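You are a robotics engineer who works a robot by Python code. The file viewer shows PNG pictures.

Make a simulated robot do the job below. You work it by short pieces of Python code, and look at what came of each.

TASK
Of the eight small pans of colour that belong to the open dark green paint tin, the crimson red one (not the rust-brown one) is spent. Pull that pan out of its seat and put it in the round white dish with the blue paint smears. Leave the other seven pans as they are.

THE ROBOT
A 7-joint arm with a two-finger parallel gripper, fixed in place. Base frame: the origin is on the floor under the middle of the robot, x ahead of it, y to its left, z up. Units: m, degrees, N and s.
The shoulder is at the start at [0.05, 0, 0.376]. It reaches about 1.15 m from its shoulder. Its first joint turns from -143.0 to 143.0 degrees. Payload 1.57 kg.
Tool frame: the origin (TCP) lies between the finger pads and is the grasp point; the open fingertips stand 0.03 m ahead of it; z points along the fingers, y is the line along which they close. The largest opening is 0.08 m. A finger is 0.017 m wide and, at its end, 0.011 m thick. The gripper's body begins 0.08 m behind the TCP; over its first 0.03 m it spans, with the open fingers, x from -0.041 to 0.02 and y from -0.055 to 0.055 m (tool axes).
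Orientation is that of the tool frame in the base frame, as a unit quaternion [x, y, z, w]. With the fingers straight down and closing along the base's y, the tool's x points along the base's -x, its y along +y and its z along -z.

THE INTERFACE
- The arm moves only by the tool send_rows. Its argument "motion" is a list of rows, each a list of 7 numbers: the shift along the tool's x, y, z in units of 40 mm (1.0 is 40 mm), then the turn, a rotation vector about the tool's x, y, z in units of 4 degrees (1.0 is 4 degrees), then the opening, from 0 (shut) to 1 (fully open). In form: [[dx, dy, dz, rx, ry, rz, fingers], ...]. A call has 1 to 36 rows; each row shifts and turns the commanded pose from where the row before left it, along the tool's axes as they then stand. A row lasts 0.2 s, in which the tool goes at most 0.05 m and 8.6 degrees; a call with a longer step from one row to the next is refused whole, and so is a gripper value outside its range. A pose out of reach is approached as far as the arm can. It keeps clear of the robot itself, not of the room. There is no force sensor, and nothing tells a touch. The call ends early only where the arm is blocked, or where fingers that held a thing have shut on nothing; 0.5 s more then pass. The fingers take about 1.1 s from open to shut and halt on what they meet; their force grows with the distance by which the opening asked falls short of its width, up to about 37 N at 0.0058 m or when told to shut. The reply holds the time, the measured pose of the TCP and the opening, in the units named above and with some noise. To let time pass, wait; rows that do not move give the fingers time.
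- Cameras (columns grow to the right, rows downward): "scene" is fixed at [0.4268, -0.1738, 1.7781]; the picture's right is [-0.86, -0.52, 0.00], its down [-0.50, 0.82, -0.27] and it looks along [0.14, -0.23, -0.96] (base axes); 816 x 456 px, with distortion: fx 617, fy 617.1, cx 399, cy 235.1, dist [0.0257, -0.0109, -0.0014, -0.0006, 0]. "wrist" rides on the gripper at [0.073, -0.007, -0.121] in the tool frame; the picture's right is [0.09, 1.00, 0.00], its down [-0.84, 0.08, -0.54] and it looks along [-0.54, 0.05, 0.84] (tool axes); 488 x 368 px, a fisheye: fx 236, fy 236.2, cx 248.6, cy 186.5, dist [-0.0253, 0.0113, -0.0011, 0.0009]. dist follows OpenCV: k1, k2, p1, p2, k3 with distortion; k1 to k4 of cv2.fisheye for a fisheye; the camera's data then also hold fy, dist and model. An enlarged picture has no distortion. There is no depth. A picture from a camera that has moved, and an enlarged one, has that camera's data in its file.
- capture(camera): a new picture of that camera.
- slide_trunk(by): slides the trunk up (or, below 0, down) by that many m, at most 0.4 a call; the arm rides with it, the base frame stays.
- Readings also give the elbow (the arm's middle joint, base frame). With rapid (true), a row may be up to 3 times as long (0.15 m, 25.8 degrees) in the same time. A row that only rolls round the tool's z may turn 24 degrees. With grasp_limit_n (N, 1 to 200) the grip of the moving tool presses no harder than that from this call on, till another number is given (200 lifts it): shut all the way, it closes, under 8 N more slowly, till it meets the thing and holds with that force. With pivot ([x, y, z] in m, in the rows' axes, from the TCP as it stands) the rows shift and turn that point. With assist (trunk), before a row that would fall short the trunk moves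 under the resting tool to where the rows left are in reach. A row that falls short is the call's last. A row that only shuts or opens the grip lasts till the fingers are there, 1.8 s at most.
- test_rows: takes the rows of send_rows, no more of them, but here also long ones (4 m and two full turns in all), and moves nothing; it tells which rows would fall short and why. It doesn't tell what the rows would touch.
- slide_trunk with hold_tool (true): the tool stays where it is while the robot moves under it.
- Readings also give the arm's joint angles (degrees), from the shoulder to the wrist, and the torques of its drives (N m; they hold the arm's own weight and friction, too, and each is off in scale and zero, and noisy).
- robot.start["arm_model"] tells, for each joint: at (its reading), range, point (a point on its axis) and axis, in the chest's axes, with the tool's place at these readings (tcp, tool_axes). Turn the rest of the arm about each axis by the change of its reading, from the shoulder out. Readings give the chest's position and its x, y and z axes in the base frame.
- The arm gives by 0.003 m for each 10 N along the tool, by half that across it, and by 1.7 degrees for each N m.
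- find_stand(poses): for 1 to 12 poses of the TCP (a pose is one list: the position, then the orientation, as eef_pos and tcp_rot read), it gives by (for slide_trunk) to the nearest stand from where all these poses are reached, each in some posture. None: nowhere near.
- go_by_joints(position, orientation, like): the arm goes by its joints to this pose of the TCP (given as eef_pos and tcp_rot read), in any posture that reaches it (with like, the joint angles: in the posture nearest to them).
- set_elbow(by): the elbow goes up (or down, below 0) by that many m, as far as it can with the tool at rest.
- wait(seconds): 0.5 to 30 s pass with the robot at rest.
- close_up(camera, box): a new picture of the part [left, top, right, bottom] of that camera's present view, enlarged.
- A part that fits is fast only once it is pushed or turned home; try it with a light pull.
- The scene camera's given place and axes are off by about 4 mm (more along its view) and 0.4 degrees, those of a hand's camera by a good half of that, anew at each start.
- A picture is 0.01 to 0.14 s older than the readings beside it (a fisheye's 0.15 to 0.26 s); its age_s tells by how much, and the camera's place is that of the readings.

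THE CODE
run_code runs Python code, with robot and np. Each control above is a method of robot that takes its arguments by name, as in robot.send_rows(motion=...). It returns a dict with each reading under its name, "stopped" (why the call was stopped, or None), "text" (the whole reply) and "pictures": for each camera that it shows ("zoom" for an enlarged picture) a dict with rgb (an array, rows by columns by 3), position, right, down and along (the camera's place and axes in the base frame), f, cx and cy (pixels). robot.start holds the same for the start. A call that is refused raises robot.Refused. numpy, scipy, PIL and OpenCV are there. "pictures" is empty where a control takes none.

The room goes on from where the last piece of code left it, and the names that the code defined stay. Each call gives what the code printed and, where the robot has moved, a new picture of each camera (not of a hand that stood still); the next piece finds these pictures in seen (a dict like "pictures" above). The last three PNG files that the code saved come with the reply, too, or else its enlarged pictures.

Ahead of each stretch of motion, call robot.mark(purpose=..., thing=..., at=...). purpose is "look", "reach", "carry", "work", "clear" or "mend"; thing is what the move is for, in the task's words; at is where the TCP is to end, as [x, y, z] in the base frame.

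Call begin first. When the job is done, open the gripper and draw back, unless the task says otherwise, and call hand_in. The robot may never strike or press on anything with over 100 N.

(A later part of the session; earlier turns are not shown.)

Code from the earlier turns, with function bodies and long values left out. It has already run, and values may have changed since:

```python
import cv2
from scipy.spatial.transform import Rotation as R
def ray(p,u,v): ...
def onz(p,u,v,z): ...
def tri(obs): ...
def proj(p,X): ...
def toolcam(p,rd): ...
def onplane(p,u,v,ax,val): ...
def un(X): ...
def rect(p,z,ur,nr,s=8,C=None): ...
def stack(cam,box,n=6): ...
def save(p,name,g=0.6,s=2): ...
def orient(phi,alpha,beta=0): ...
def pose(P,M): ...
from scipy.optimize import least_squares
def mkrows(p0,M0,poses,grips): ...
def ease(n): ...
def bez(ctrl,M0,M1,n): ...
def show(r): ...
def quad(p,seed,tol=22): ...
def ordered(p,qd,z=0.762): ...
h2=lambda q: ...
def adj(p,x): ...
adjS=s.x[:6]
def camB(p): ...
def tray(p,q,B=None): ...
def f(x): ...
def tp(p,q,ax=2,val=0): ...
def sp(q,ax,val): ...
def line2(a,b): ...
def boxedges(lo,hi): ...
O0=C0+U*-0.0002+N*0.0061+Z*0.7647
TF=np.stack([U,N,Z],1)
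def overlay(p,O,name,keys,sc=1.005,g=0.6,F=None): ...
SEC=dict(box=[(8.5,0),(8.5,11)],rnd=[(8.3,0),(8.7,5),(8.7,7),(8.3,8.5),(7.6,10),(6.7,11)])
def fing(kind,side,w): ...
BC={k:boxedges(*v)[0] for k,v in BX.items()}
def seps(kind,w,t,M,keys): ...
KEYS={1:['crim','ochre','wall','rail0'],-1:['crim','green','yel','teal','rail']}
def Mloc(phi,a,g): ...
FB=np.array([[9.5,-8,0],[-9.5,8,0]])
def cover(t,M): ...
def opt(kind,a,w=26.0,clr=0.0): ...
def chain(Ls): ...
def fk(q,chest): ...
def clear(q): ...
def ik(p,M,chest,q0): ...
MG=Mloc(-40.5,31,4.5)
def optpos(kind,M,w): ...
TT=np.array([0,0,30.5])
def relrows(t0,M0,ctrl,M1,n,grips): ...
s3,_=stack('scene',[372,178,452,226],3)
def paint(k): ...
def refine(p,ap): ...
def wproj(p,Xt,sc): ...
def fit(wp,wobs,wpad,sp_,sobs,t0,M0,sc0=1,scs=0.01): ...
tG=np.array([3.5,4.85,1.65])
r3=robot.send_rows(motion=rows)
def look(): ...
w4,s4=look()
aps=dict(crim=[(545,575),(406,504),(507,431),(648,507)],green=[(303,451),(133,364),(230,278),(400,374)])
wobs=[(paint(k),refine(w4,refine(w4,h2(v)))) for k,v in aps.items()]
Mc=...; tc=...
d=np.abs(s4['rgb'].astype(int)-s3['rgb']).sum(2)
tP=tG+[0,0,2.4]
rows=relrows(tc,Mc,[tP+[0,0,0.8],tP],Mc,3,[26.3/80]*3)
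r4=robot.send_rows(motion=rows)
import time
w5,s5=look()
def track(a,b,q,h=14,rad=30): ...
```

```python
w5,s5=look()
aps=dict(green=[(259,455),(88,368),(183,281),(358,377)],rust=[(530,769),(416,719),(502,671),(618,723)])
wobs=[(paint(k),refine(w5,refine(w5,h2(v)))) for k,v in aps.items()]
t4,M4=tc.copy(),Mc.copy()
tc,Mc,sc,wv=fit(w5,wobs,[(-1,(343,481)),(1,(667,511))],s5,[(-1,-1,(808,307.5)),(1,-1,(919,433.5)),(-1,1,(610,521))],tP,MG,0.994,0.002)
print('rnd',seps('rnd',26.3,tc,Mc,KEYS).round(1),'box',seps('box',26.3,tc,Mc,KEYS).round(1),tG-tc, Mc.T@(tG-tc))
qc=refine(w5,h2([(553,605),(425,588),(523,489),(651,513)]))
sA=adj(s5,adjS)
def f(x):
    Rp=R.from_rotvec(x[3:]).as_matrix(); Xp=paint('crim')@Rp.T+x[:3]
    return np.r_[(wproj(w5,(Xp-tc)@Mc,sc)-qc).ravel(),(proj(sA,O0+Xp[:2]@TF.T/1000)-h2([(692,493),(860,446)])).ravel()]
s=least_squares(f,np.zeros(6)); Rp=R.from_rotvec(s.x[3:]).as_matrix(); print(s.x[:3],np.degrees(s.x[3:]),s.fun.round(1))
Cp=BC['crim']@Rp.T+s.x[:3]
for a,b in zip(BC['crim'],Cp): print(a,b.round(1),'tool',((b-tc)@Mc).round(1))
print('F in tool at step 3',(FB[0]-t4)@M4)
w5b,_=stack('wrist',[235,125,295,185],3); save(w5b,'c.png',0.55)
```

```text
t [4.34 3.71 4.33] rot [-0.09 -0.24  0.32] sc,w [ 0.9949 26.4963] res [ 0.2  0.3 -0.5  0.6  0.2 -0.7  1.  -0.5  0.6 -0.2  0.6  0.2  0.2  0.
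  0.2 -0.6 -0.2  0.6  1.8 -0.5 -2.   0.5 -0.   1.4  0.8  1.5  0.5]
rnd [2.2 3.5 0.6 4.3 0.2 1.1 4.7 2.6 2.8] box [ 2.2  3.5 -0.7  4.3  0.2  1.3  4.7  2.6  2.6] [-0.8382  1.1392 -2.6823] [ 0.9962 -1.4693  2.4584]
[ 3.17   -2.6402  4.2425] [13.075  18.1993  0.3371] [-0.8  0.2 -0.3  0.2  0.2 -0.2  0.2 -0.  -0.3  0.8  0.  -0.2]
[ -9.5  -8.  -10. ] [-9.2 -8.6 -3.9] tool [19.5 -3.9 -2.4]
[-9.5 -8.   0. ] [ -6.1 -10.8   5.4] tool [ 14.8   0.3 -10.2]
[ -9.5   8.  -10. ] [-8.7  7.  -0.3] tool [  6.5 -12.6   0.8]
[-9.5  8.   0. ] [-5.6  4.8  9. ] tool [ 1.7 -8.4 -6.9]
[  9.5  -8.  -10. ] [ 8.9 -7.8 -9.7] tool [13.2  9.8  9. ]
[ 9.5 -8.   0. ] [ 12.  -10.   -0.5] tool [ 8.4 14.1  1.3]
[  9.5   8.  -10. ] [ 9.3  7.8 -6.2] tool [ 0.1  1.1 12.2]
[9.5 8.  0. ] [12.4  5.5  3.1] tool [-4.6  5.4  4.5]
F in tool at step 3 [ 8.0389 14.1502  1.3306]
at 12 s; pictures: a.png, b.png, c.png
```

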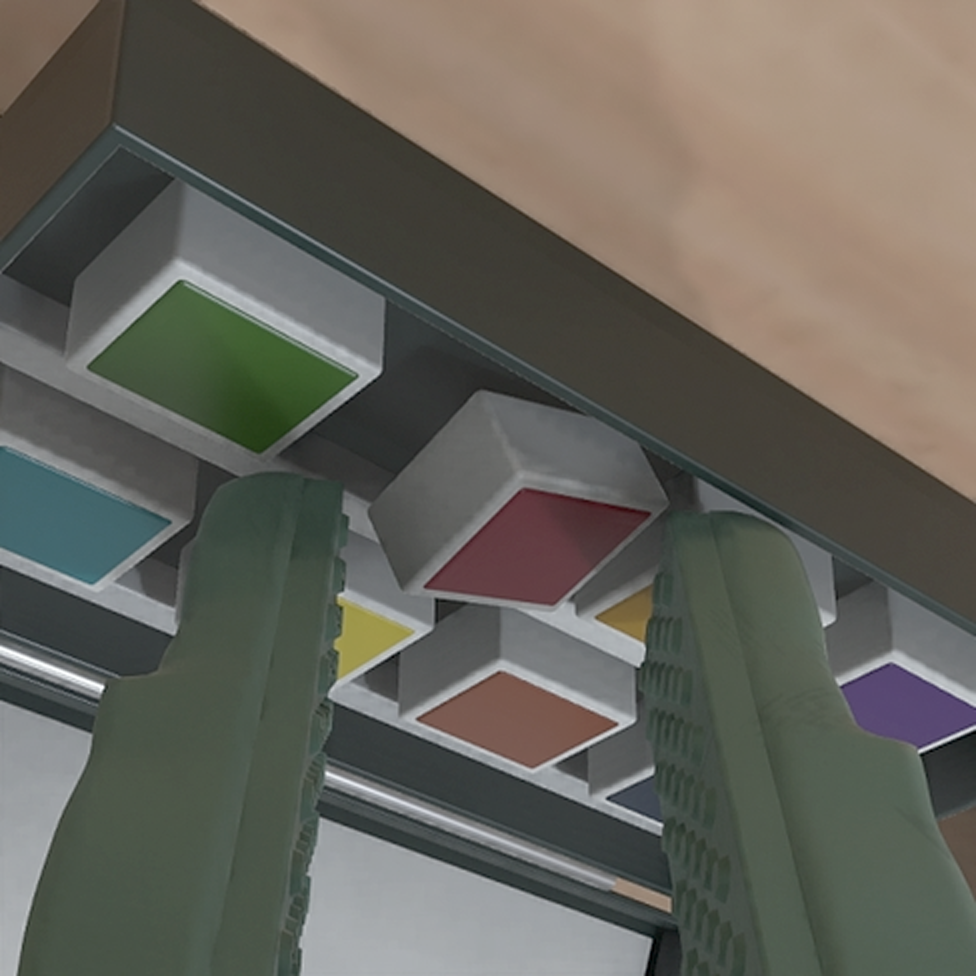

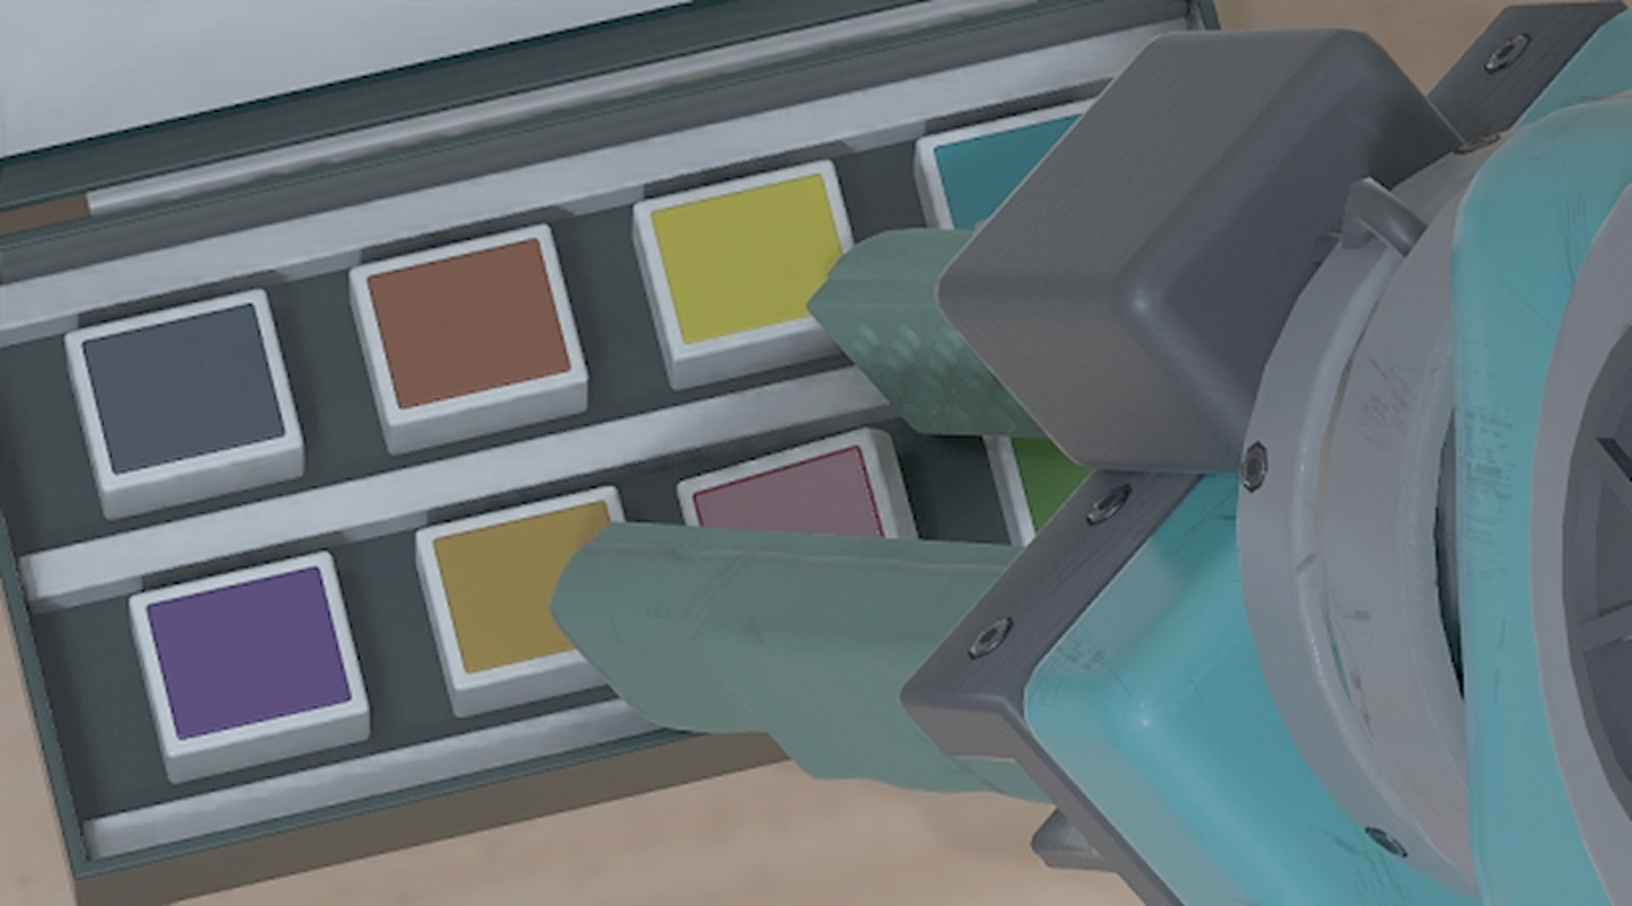

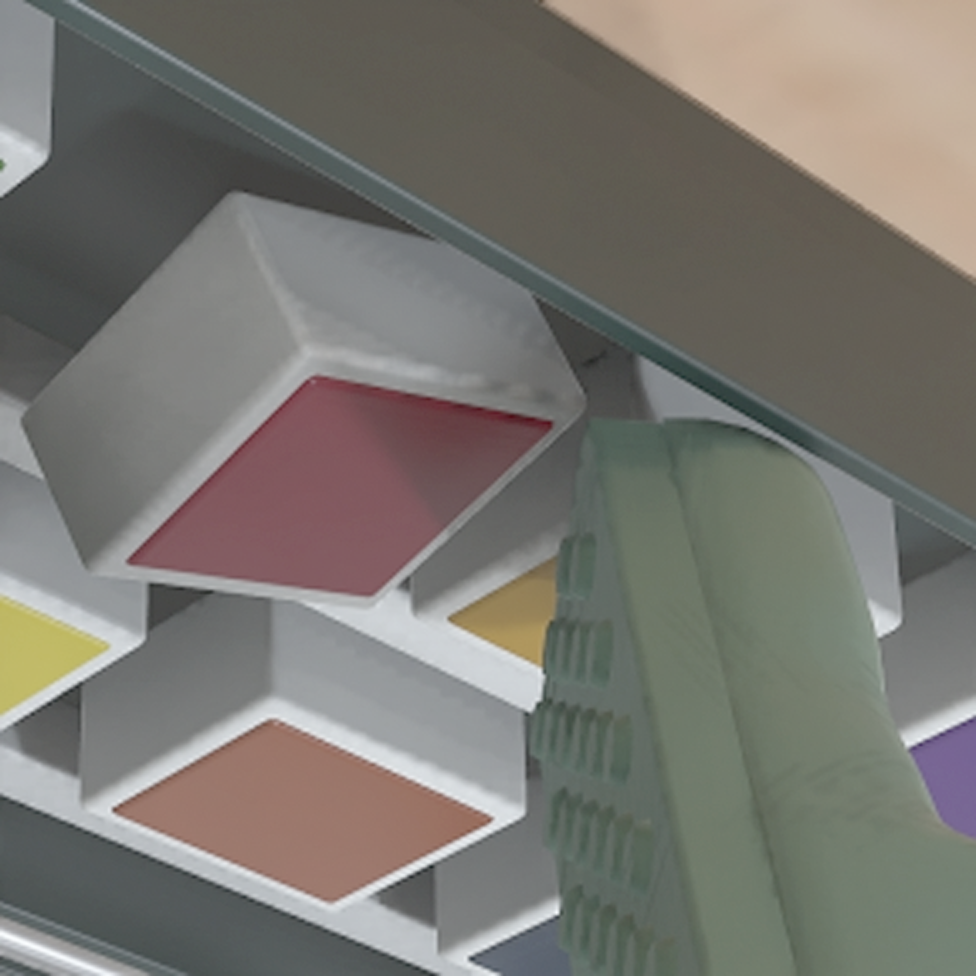

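```python
def fing(kind,side,w):
    h=SEC[kind]; pl=np.array(h+[(-x,y) for x,y in h[::-1]],float); pl[:,1]=side*(pl[:,1]+w/2)
    V=np.array([[x,y,z] for x,y in pl for z in(1.1,-25)]); e=np.roll(pl,-1,0)-pl; e/=np.linalg.norm(e,axis=1)[:,None]
    E=np.r_[np.c_[e,np.zeros(len(e))],[[0,0,1]]]; Nn=np.r_[np.c_[e[:,1],-e[:,0],np.zeros(len(e))],[[0,0,1]]]
    return V,E,Nn
def cover(t,M):
    q=(FB-t)@M; return np.r_[8.4-q[:,0],1.1-q[:,2]]
t5,M5=tc.copy(),Mc.copy()
tP=tc+np.array([-0.2,0.4,1.6])
rows=relrows(tc,Mc,[tP],Mc,3,[26.3/80]*3)
robot.mark(purpose='mend',thing='crimson red pan',at=[float(v) for v in O0+TF@(tP-MG@TT)/1000])
r5=robot.send_rows(motion=rows); show(r5)
time.sleep(0.4)
w6,s6=look()
print(track(w5,w6,(183,290)),track(s5,s6,(902,357),h=18))
```

```text
clock: 12.8
eef_pos: [0.5723, -0.4748, 0.7934]
tcp_rot: [0.079, 0.96, -0.002, 0.269]
width: 0.0261
joint angles: [13.5, 14.1, 20.1, 2.2, -7.5, 32.2, -42.3]
joint torques: [-0.34, -8.94, -9.24, -2.85, 0.92, 0.23, -0.09]
elbow: [0.2976, -0.2757, 0.9566]
joints allow a turn about the tool's z of: [210.0, -130.0]
trunk travel left (down, up): [-0.206, 0.004]
chest position: [0.0006, -0.0014, 0.5692]
chest axes: [[1.0, 0.0, -0.0016], [0.0, 1.0, 0.0012], [0.0016, -0.0012, 1.0]]
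(array([28.4355, -4.7524]), np.float32(0.9759975)) (array([  9.8634, -13.9891]), np.float32(0.98155624))
at 13 s; pictures: scene, wrist, a.png, b.png
```

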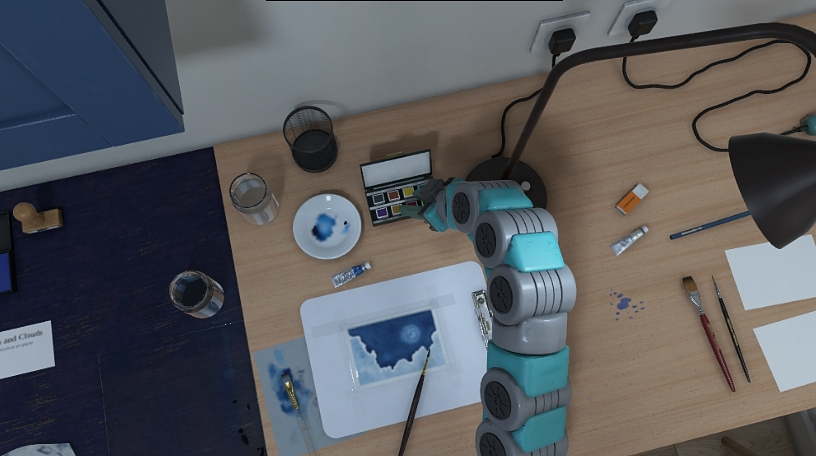

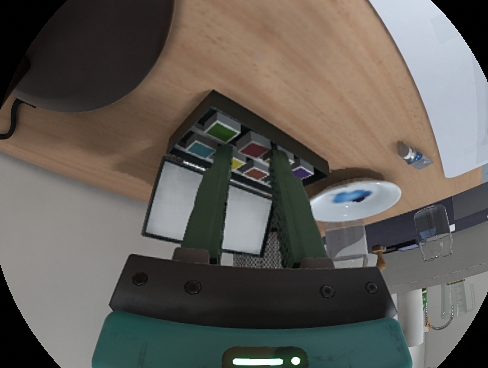

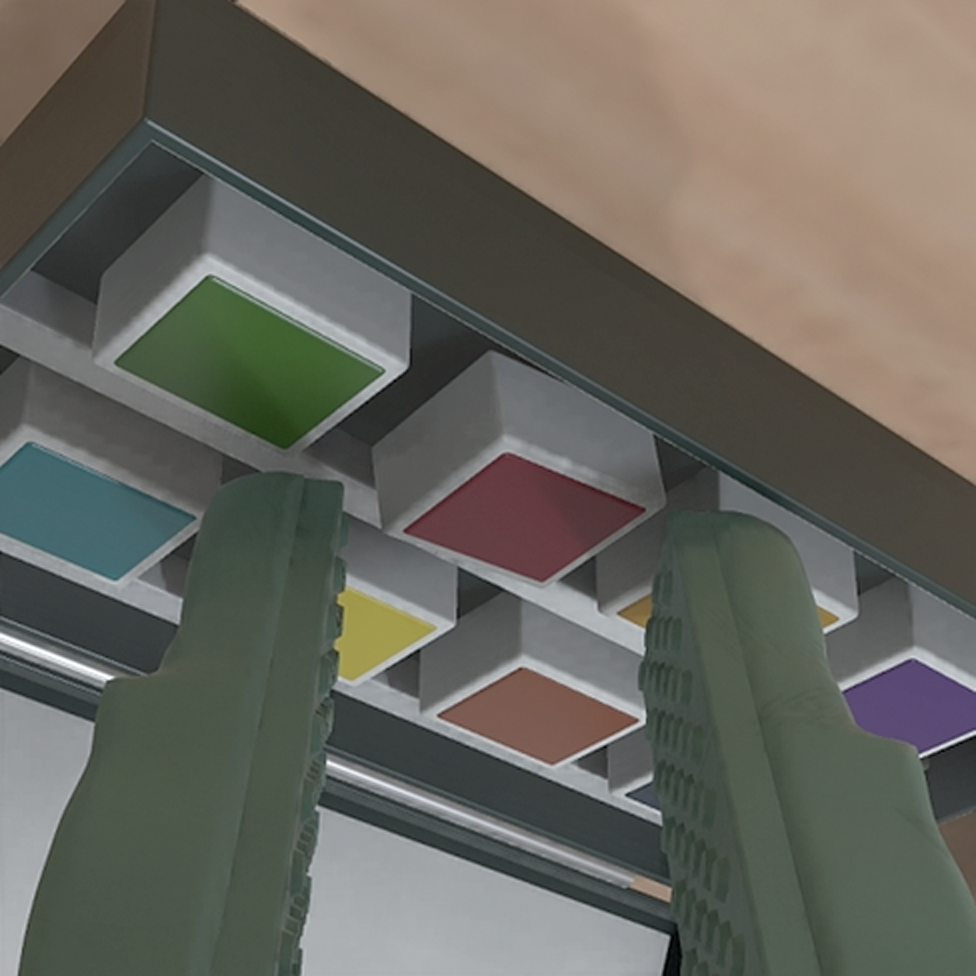

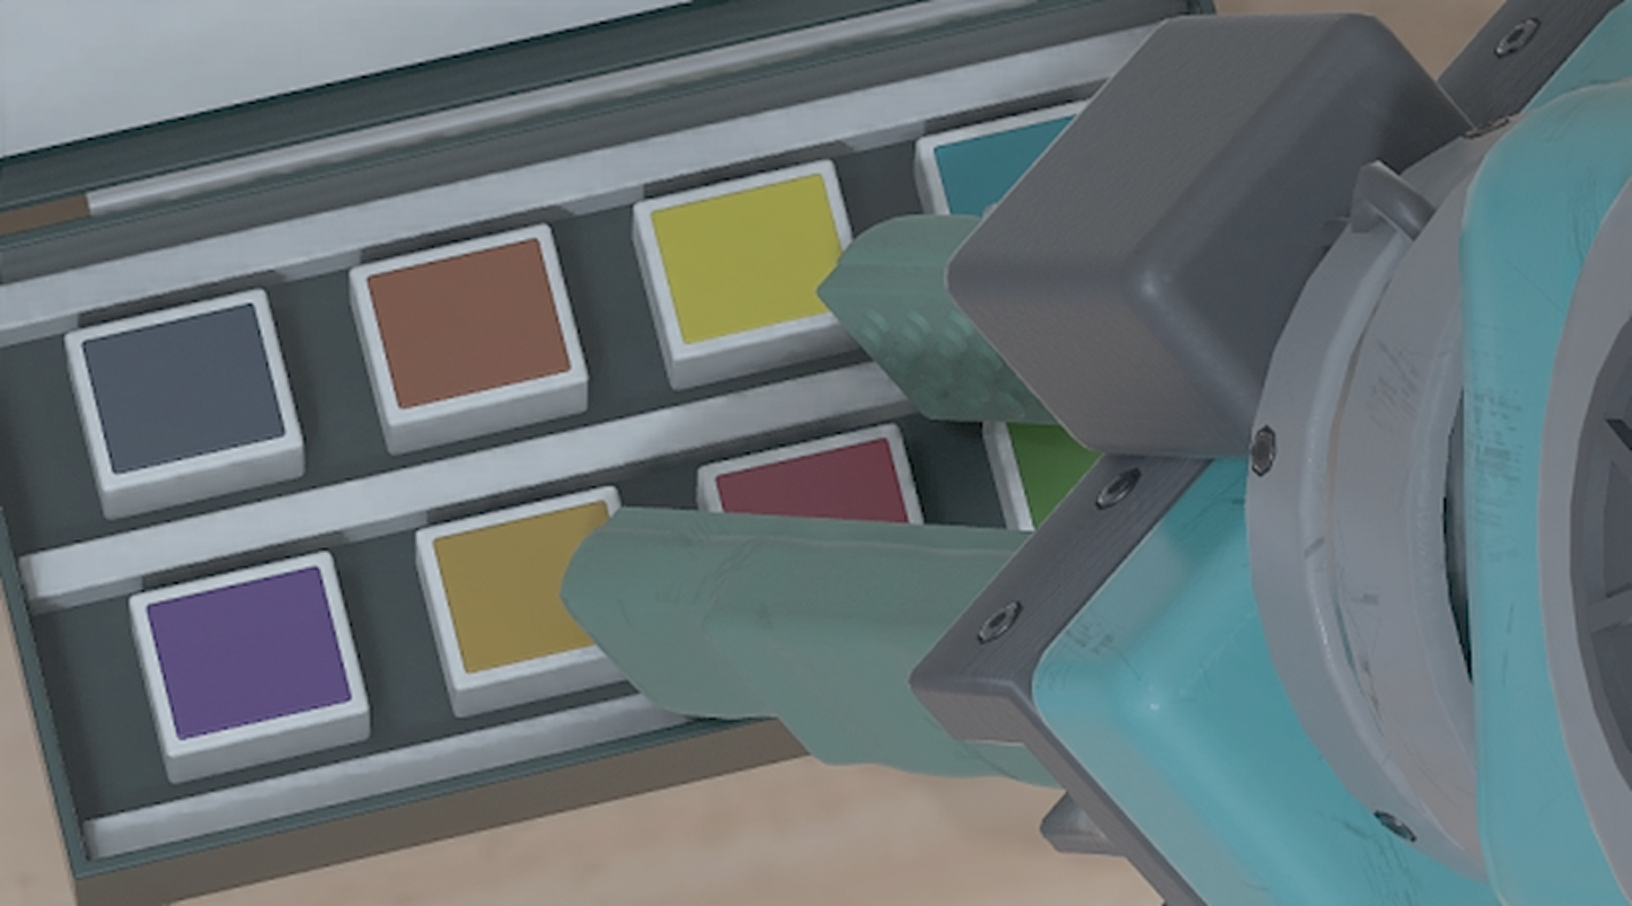

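```python
def auto(w,s,t0,M0,keys=('green','rust')):
    dw,_=track(w5,w,(183,290),rad=45); ds,_=track(s5,s,(902,357),h=18)
    a5=dict(green=[(259,455),(88,368),(183,281),(358,377)])
    so=[(a,b,np.array(q)+ds) for a,b,q in[(-1,-1,(808,307.5)),(1,-1,(919,433.5)),(-1,1,(610,521))]]
    wp=[(-1,(343,481)),(1,(667,511))]
    wo=[(paint('green'),refine(w,refine(w,h2(np.array(a5['green'])+dw))))]
    t,M,sc,wv=fit(w,wo,wp,s,so,t0,M0,0.995,0.001)
    wo=[(paint(k),refine(w,refine(w,wproj(w,(paint(k)-t)@M,sc)))) for k in keys]
    return fit(w,wo,wp,s,so,t0,M0,0.995,0.001)
w6,s6=look()
tc,Mc,sc,wv=auto(w6,s6,tP,MG)
def panfit(w,s,qw,qs,x0=np.zeros(6)):
    qc=refine(w,refine(w,h2(qw))); sA=adj(s,adjS)
    def f(x):
        Rp=R.from_rotvec(x[3:]).as_matrix(); Xp=paint('crim')@Rp.T+x[:3]
        return np.r_[(wproj(w,(Xp-tc)@Mc,sc)-qc).ravel(),(proj(sA,O0+Xp[:2]@TF.T/1000)-h2(qs)).ravel()]
    s_=least_squares(f,x0); Rp=R.from_rotvec(s_.x[3:]).as_matrix(); print(s_.x[:3],np.degrees(s_.x[3:]),s_.fun.round(1))
    Cp=BC['crim']@Rp.T+s_.x[:3]
    for i in(2,3,4,5): print(BC['crim'][i],Cp[i].round(1),'tool',((Cp[i]-tc)@Mc).round(1))
    return Cp
Cp=panfit(w6,s6,[(542,582),(403,531),(506,452),(646,510)],[(715,479),(887,437)])
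t6,M6=tc.copy(),Mc.copy()
```

```text
t [2.92 5.   4.53] rot [ 0.54 -0.38 -0.03] sc,w [ 0.9956 26.3008] res [-0.3  0.4 -1.4 -0.3  0.1 -1.  -0.4  1.4  0.5  0.7  1.1 -0.6 -1.3 -1.3
  1.  -0.8  2.1 -0.4  0.6]
t [2.9  5.03 4.61] rot [ 0.55 -0.52  0.04] sc,w [ 0.9956 26.2921] res [-0.2  0.1 -1.4 -0.2 -0.1 -0.7 -0.4  1.2  0.  -0.2  0.1 -0.4 -0.3  0.4
 -0.3  0.5  0.6  0.7  1.  -0.6 -1.1 -1.6  1.  -1.   2.3 -0.9  0.6]
[ 0.5385 -1.088   1.9074] [4.0662 7.3492 0.4315] [-0.3 -0.  -0.4 -0.1  0.4 -0.2  0.8 -0.  -0.3  0.4  0.4 -1.1]
[ -9.5   8.  -10. ] [-10.2   7.5  -6.2] tool [ 10.4 -12.3   5.9]
[-9.5  8.   0. ] [-8.9  6.8  3.7] tool [  5.1 -10.6  -2.4]
[  9.5  -8.  -10. ] [ 8.7 -8.3 -9.8] tool [13.9 12.1  8.8]
[ 9.5 -8.   0. ] [10.  -9.   0.1] tool [ 8.6 13.8  0.5]
at 13 s; pictures: a.png, b.png
```

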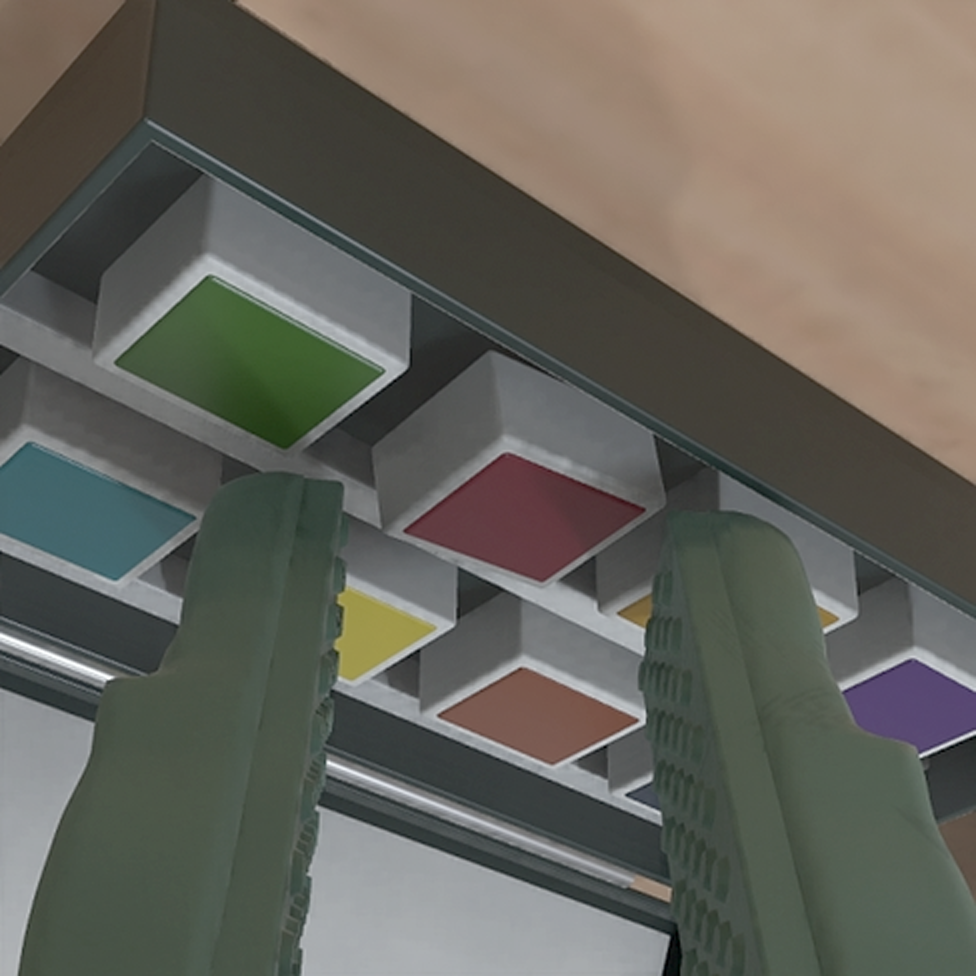

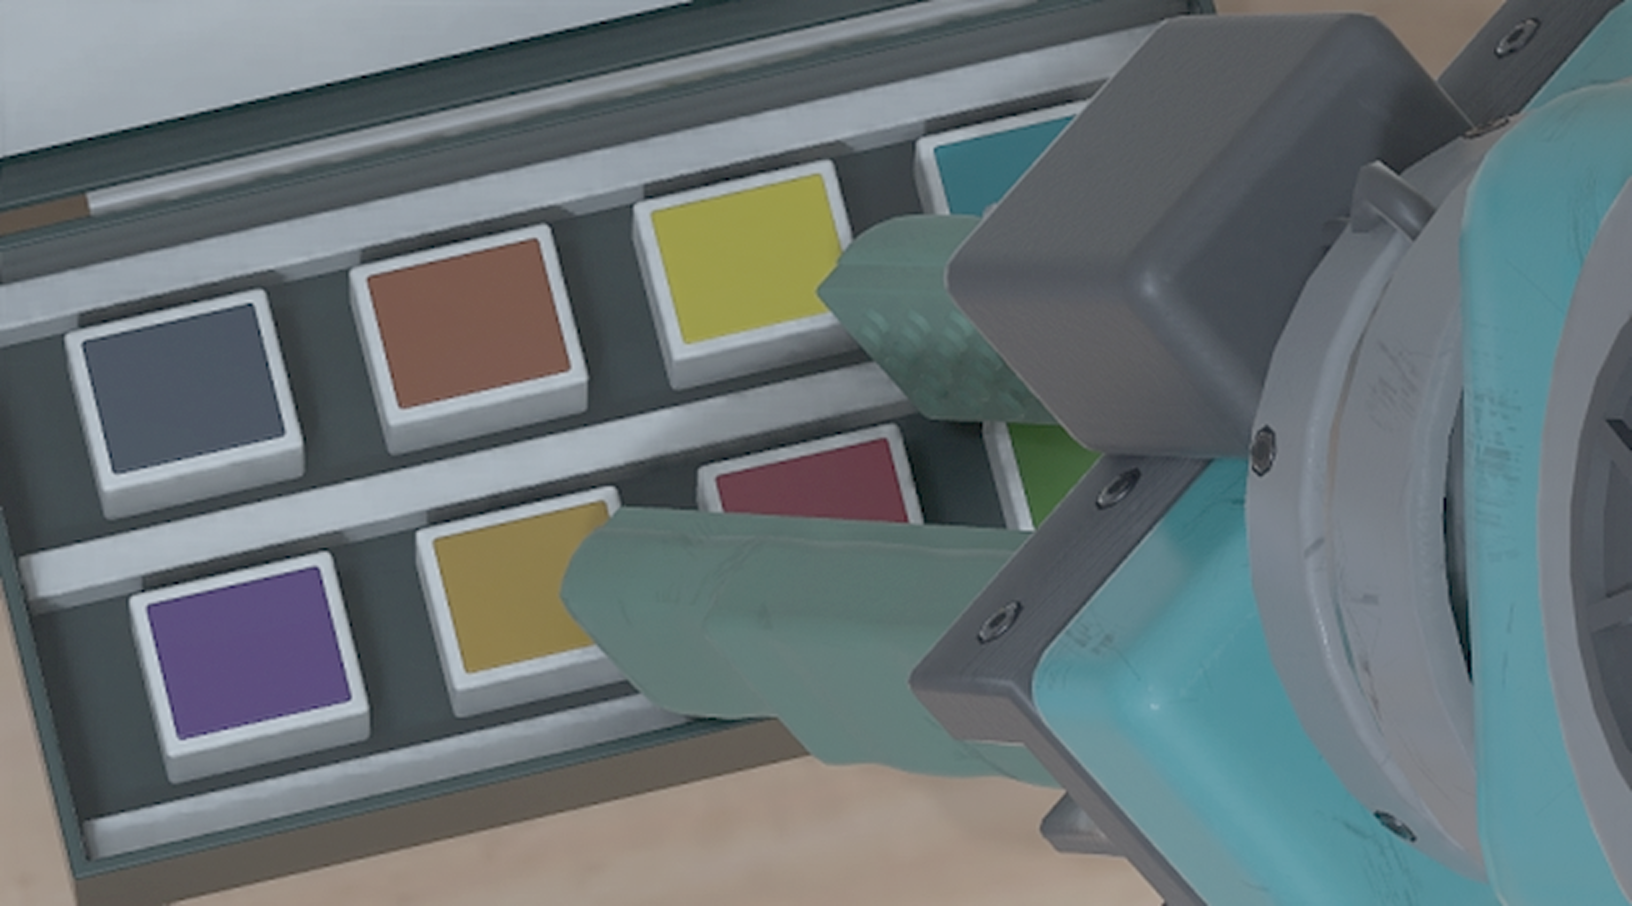

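```python
tP=tc+np.array([0,0,1.3])
rows=relrows(tc,Mc,[tP],Mc,2,[26.3/80]*2)
r6=robot.send_rows(motion=rows); show(r6)
time.sleep(0.5)
w7,s7=look()
tc,Mc,sc,wv=auto(w7,s7,tP,MG)
```

```text
clock: 13.7
eef_pos: [0.573, -0.4738, 0.7939]
tcp_rot: [0.079, 0.96, -0.002, 0.269]
width: 0.0261
joint angles: [13.5, 14.1, 20.1, 2.1, -7.4, 32.3, -42.3]
joint torques: [-0.01, -10.08, -9.14, -3.41, 1.11, -0.69, -0.03]
elbow: [0.2998, -0.2738, 0.9617]
joints allow a turn about the tool's z of: [210.0, -130.0]
trunk travel left (down, up): [-0.206, 0.004]
chest position: [0.0006, -0.0014, 0.5692]
chest axes: [[1.0, 0.0, -0.0015], [0.0, 1.0, 0.0012], [0.0015, -0.0012, 1.0]]
t [3.29 5.27 5.41] rot [ 0.64 -0.69  0.28] sc,w [ 0.9953 26.3741] res [ 0.8 -0.3 -0.9  0.1 -0.4 -0.5  0.3  0.6  0.3  0.6  1.3 -0.5 -1.2 -0.6
  0.5  0.4  1.1 -0.   0.3]
t [3.32 5.19 5.41] rot [ 0.1  -0.31  0.25] sc,w [ 0.9954 26.4305] res [ 0.3  0.2 -1.   0.5  0.4 -1.   0.3  0.3  0.4 -0.2  0.3  0.1  0.2  0.1
  0.2 -0.3  0.1  0.6  1.5 -0.5 -1.7 -0.2  0.4  0.8  1.2  0.7  0.4]
at 14 s; pictures: scene, wrist, a.png, b.png
```

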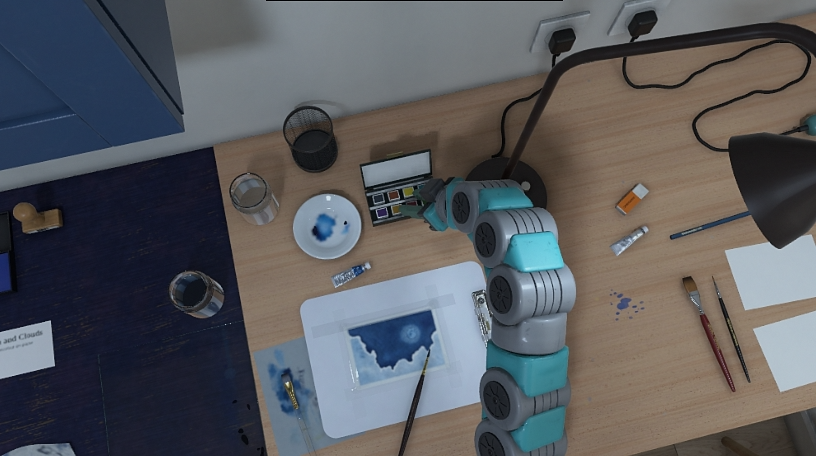

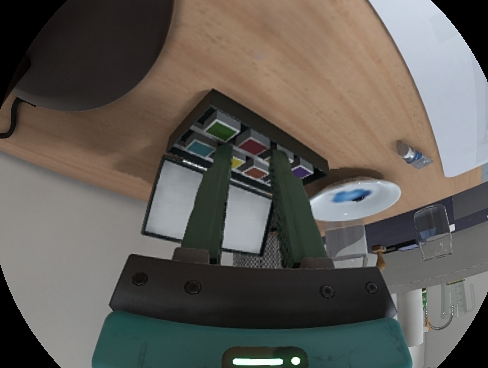

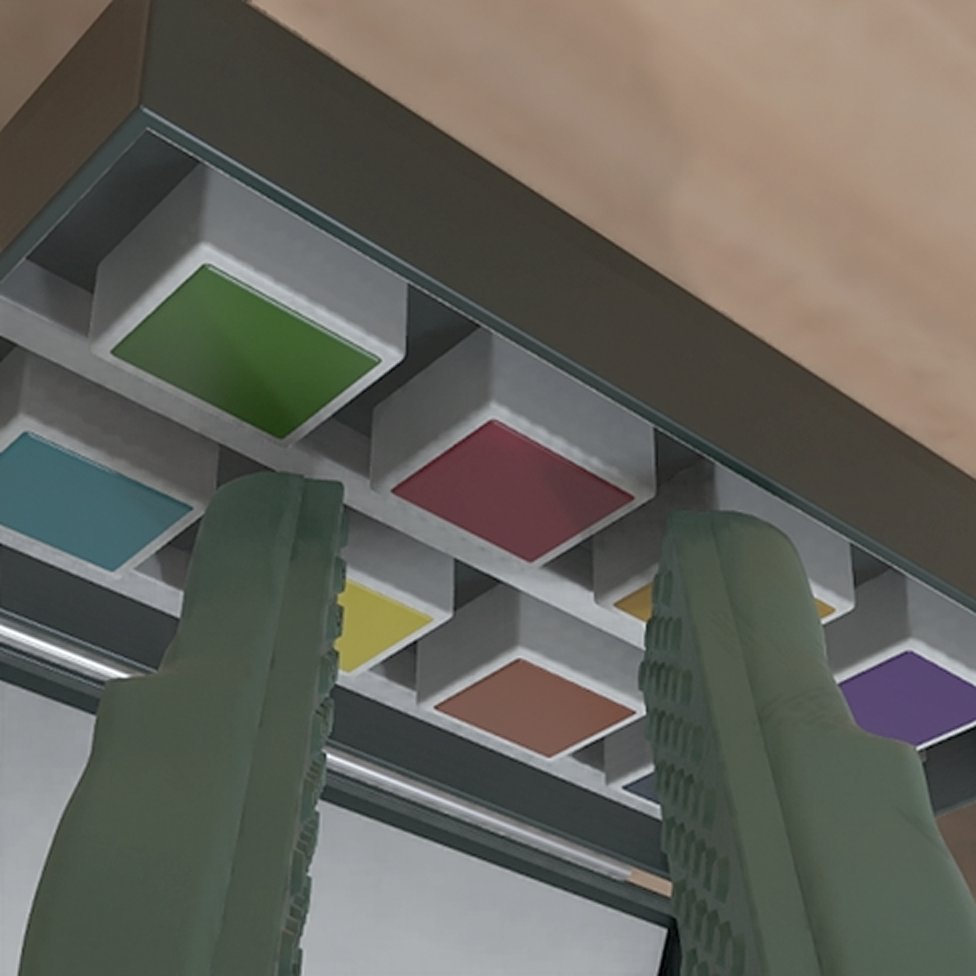

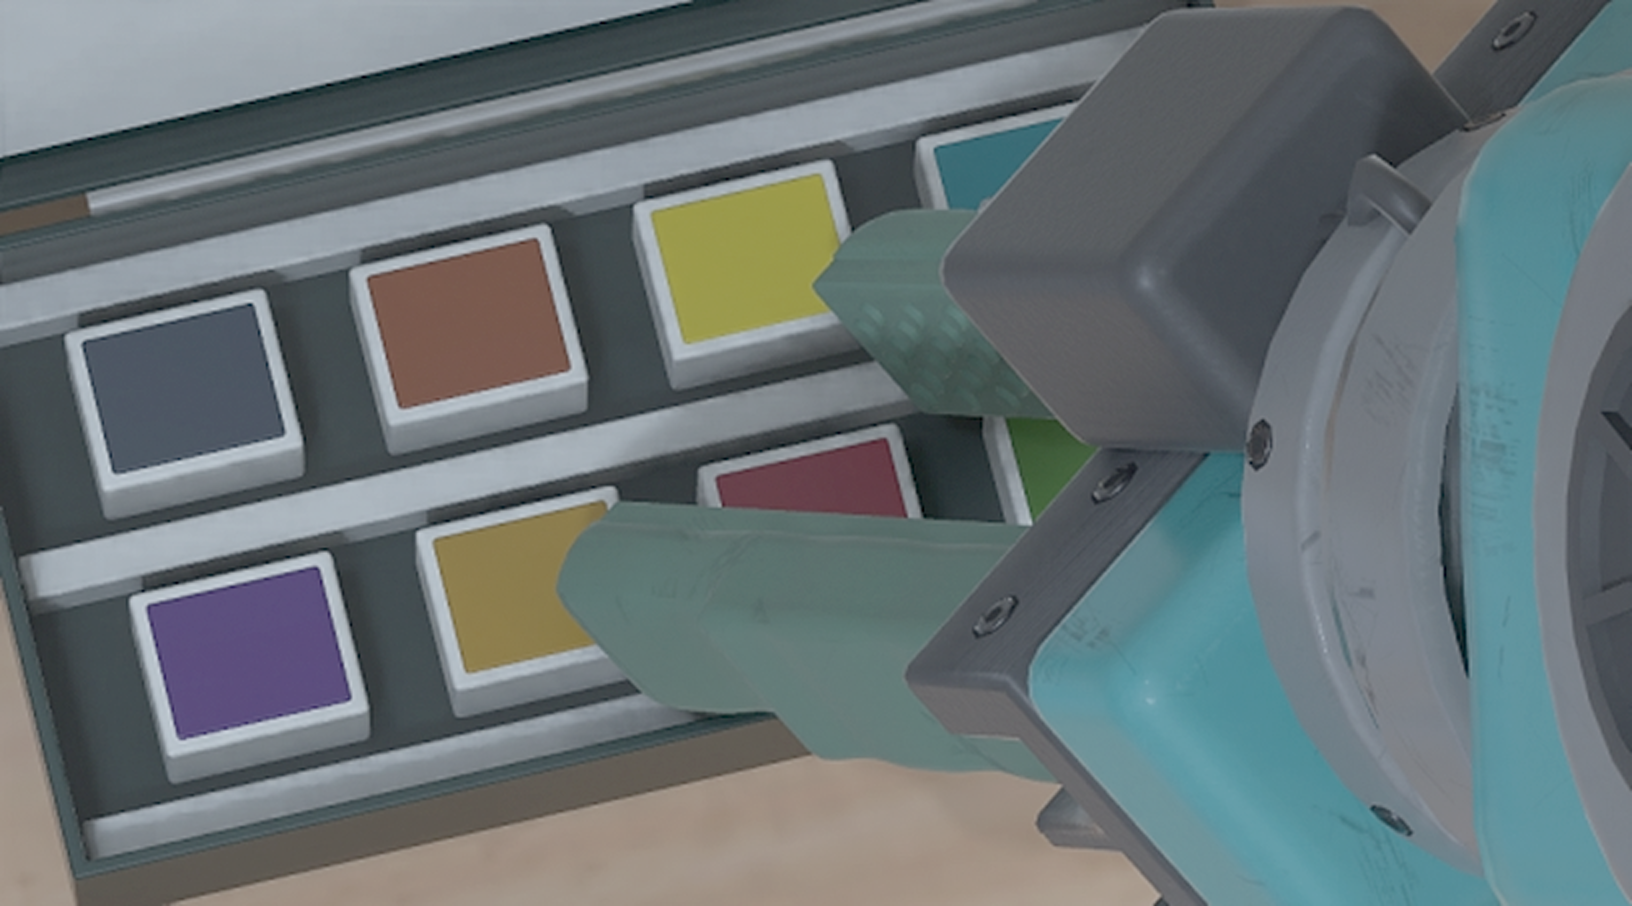

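```python
w7,s7=look()
tc,Mc,sc,wv=auto(w7,s7,tP,MG)
Cp=panfit(w7,s7,[(530,563),(391,491),(493,419),(635,497)],[(715,479),(887,437)])
t7,M7=tc.copy(),Mc.copy()
for tt in([3.5,4.4,2.6],[3.6,4.5,3.0],[3.7,4.7,3.0],[3.4,4.1,3.0]):
    tt=np.array(tt);print(tt,((Cp[[5,3]]-tt)@Mc).round(1).tolist(),seps('rnd',26.3,tt,Mc,KEYS).round(1),seps('box',26.3,tt,Mc,KEYS).round(1))
```

```text
t [3.29 5.27 5.41] rot [ 0.67 -0.7   0.28] sc,w [ 0.9953 26.372 ] res [ 0.8 -0.3 -0.9  0.1 -0.4 -0.5  0.3  0.6  0.3  0.6  1.3 -0.5 -1.2 -0.6
  0.5  0.4  1.1 -0.   0.3]
t [3.32 5.19 5.41] rot [ 0.1  -0.31  0.25] sc,w [ 0.9954 26.4312] res [ 0.3  0.2 -1.   0.5  0.5 -1.   0.3  0.3  0.3 -0.2  0.3  0.1  0.2  0.1
  0.2 -0.3  0.1  0.6  1.5 -0.5 -1.7 -0.2  0.3  0.8  1.2  0.8  0.4]
[ 0.243  -0.2946  0.0785] [-0.5191 -0.0762 -0.1681] [ 0.7 -0.3  0.  -0.2 -0.3  0.1  0.9 -0.1 -0.2 -1.1  0.6 -0.3]
[ -9.5   8.  -10. ] [ -9.2   7.6 -10. ] tool [ 12.4 -12.2   9.9]
[-9.5  8.   0. ] [-9.2  7.7 -0. ] tool [  7.2 -11.8   1.4]
[  9.5  -8.  -10. ] [ 9.7 -8.4 -9.8] tool [14.3 12.6  9.8]
[ 9.5 -8.   0. ] [ 9.7 -8.3  0.2] tool [ 9.1 12.9  1.3]
[3.5 4.4 2.6] [[7.1, 12.4, -0.9], [5.3, -12.3, -0.7]] [1.1 0.8 0.5 1.6 0.4 0.3 2.1 0.7 0.1] [ 1.1  0.8 -0.8  1.6  0.4  0.5  2.1  0.7 -0. ]
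[3.6 4.5 3. ] [[7.5, 12.4, -0.6], [5.6, -12.4, -0.5]] [1.1 1.1 0.8 2.  0.3 0.6 2.4 0.8 0.4] [ 1.1  1.1 -0.5  2.   0.3  0.8  2.4  0.8  0.4]
[3.7 4.7 3. ] [[7.7, 12.4, -0.7], [5.8, -12.3, -0.6]] [1.1 1.  0.9 2.  0.4 0.8 2.3 0.7 0.4] [ 1.1  1.  -0.3  2.1  0.4  1.   2.3  0.7  0.4]
[3.4 4.1 3. ] [[7.1, 12.3, -0.4], [5.2, -12.4, -0.2]] [1.2 1.3 0.4 2.  0.3 0.3 2.6 0.9 0.5] [ 1.2  1.3 -0.9  2.   0.3  0.5  2.6  0.9  0.4]
at 14 s; pictures: a.png, b.png
```

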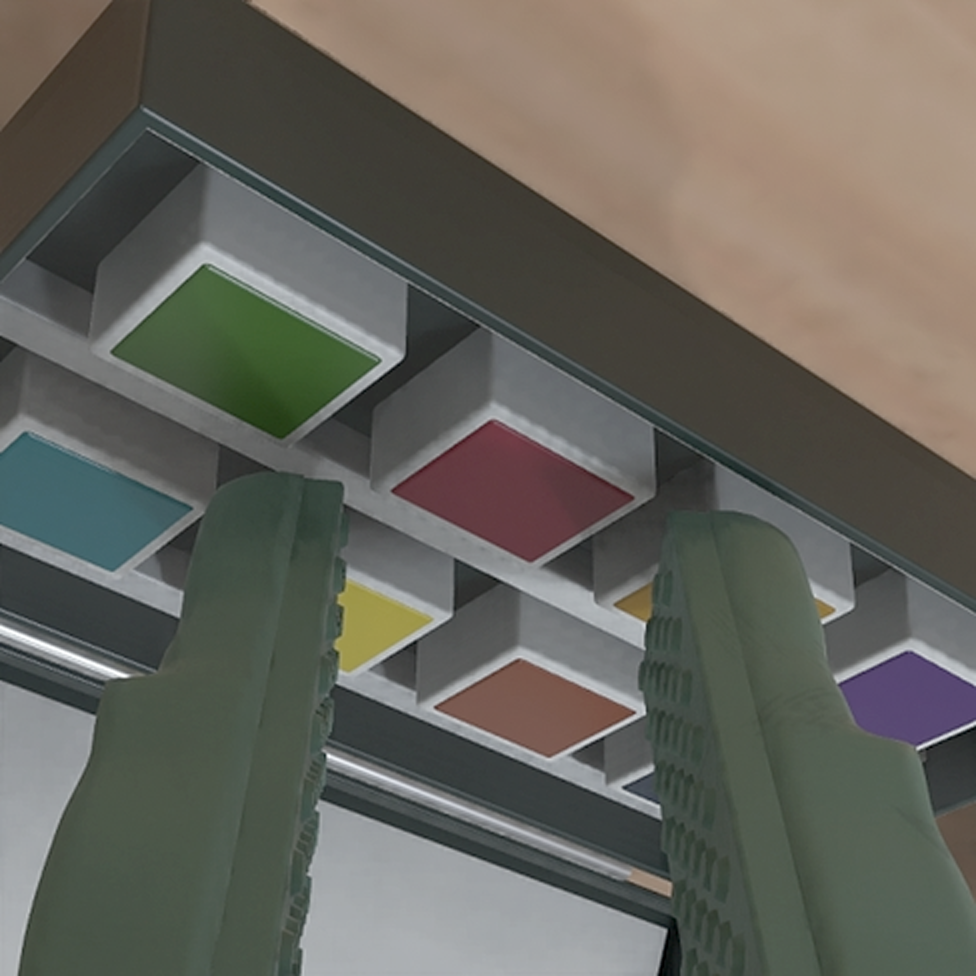

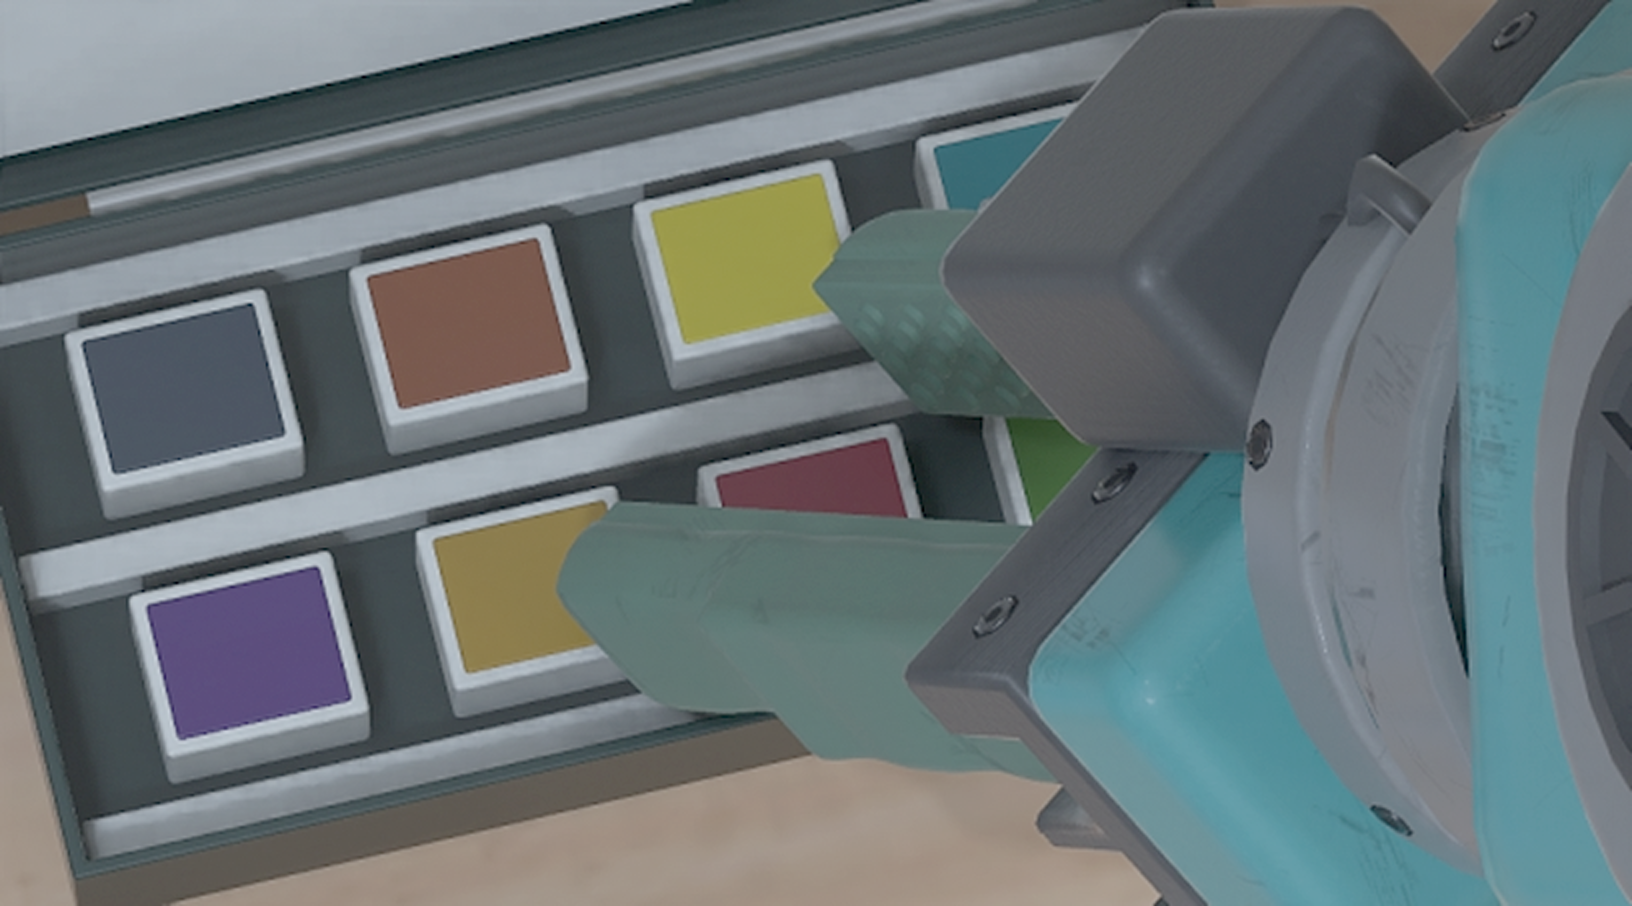

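```python
def steps(ds,g,M=None):
    M=Mc if M is None else M
    return [[float(v) for v in np.r_[M.T@np.array(d)/40,0,0,0,g]] for d in ds]
tG=np.array([3.45,4.35,2.6])
robot.mark(purpose='reach',thing='crimson red pan',at=[float(v) for v in O0+TF@(tG-MG@TT)/1000])
r7=robot.send_rows(motion=steps([[0.35,-0.45,0],[0.15,-0.2,-0.2],[0,0,-0.7],[0,0,-0.9],[0,0,-0.7],[0,0,-0.4]],26.3/80)); show(r7)
time.sleep(0.5)
w8,s8=look()
tc,Mc,sc,wv=auto(w8,s8,tG,MG)
print(((Cp[[5,3]]-tc)@Mc).round(1).tolist(),seps('rnd',26.3,tc,Mc,KEYS).round(1),seps('box',26.3,tc,Mc,KEYS).round(1))
```

```text
clock: 14.9
eef_pos: [0.5737, -0.4719, 0.7911]
tcp_rot: [0.079, 0.96, -0.002, 0.269]
width: 0.0261
joint angles: [13.4, 13.8, 20.1, 2.7, -8.0, 31.8, -42.1]
joint torques: [-0.43, -9.91, -9.21, -3.44, 0.97, -0.49, 0.03]
elbow: [0.2954, -0.2752, 0.9592]
joints allow a turn about the tool's z of: [210.0, -130.0]
trunk travel left (down, up): [-0.206, 0.004]
chest position: [0.0006, -0.0014, 0.5692]
chest axes: [[1.0, 0.0, -0.0015], [0.0, 1.0, 0.0012], [0.0015, -0.0012, 1.0]]
t [4.65 3.89 3.83] rot [ 0.53  0.15 -0.44] sc,w [ 0.9959 26.1997] res [-1.6  1.3 -1.4 -0.8 -0.1 -1.  -0.1  1.4  0.9  0.7  0.7 -0.6 -1.7 -1.8
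  1.6 -1.9  3.  -0.4  0.9]
t [4.57 4.   4.09] rot [ 1.02 -0.68 -0.25] sc,w [ 0.9959 26.1237] res [-0.9 -0.  -1.3 -1.  -1.3  0.2 -0.4  1.3 -0.2 -0.1 -0.2 -0.9 -0.8  0.8
 -1.   1.5  1.2  0.7  0.4 -0.6 -0.5 -2.9  1.9 -2.7  3.4 -2.3  0.9]
[[8.1, 11.4, -0.0], [6.4, -13.4, 0.5]] [ 2.2  1.6  0.6  2.7 -0.7  1.5  3.5  1.9  1.9] [ 2.2  1.6 -0.7  2.8 -0.7  1.7  3.5  1.9  1.8]
at 15 s; pictures: scene, wrist, a.png, b.png
```

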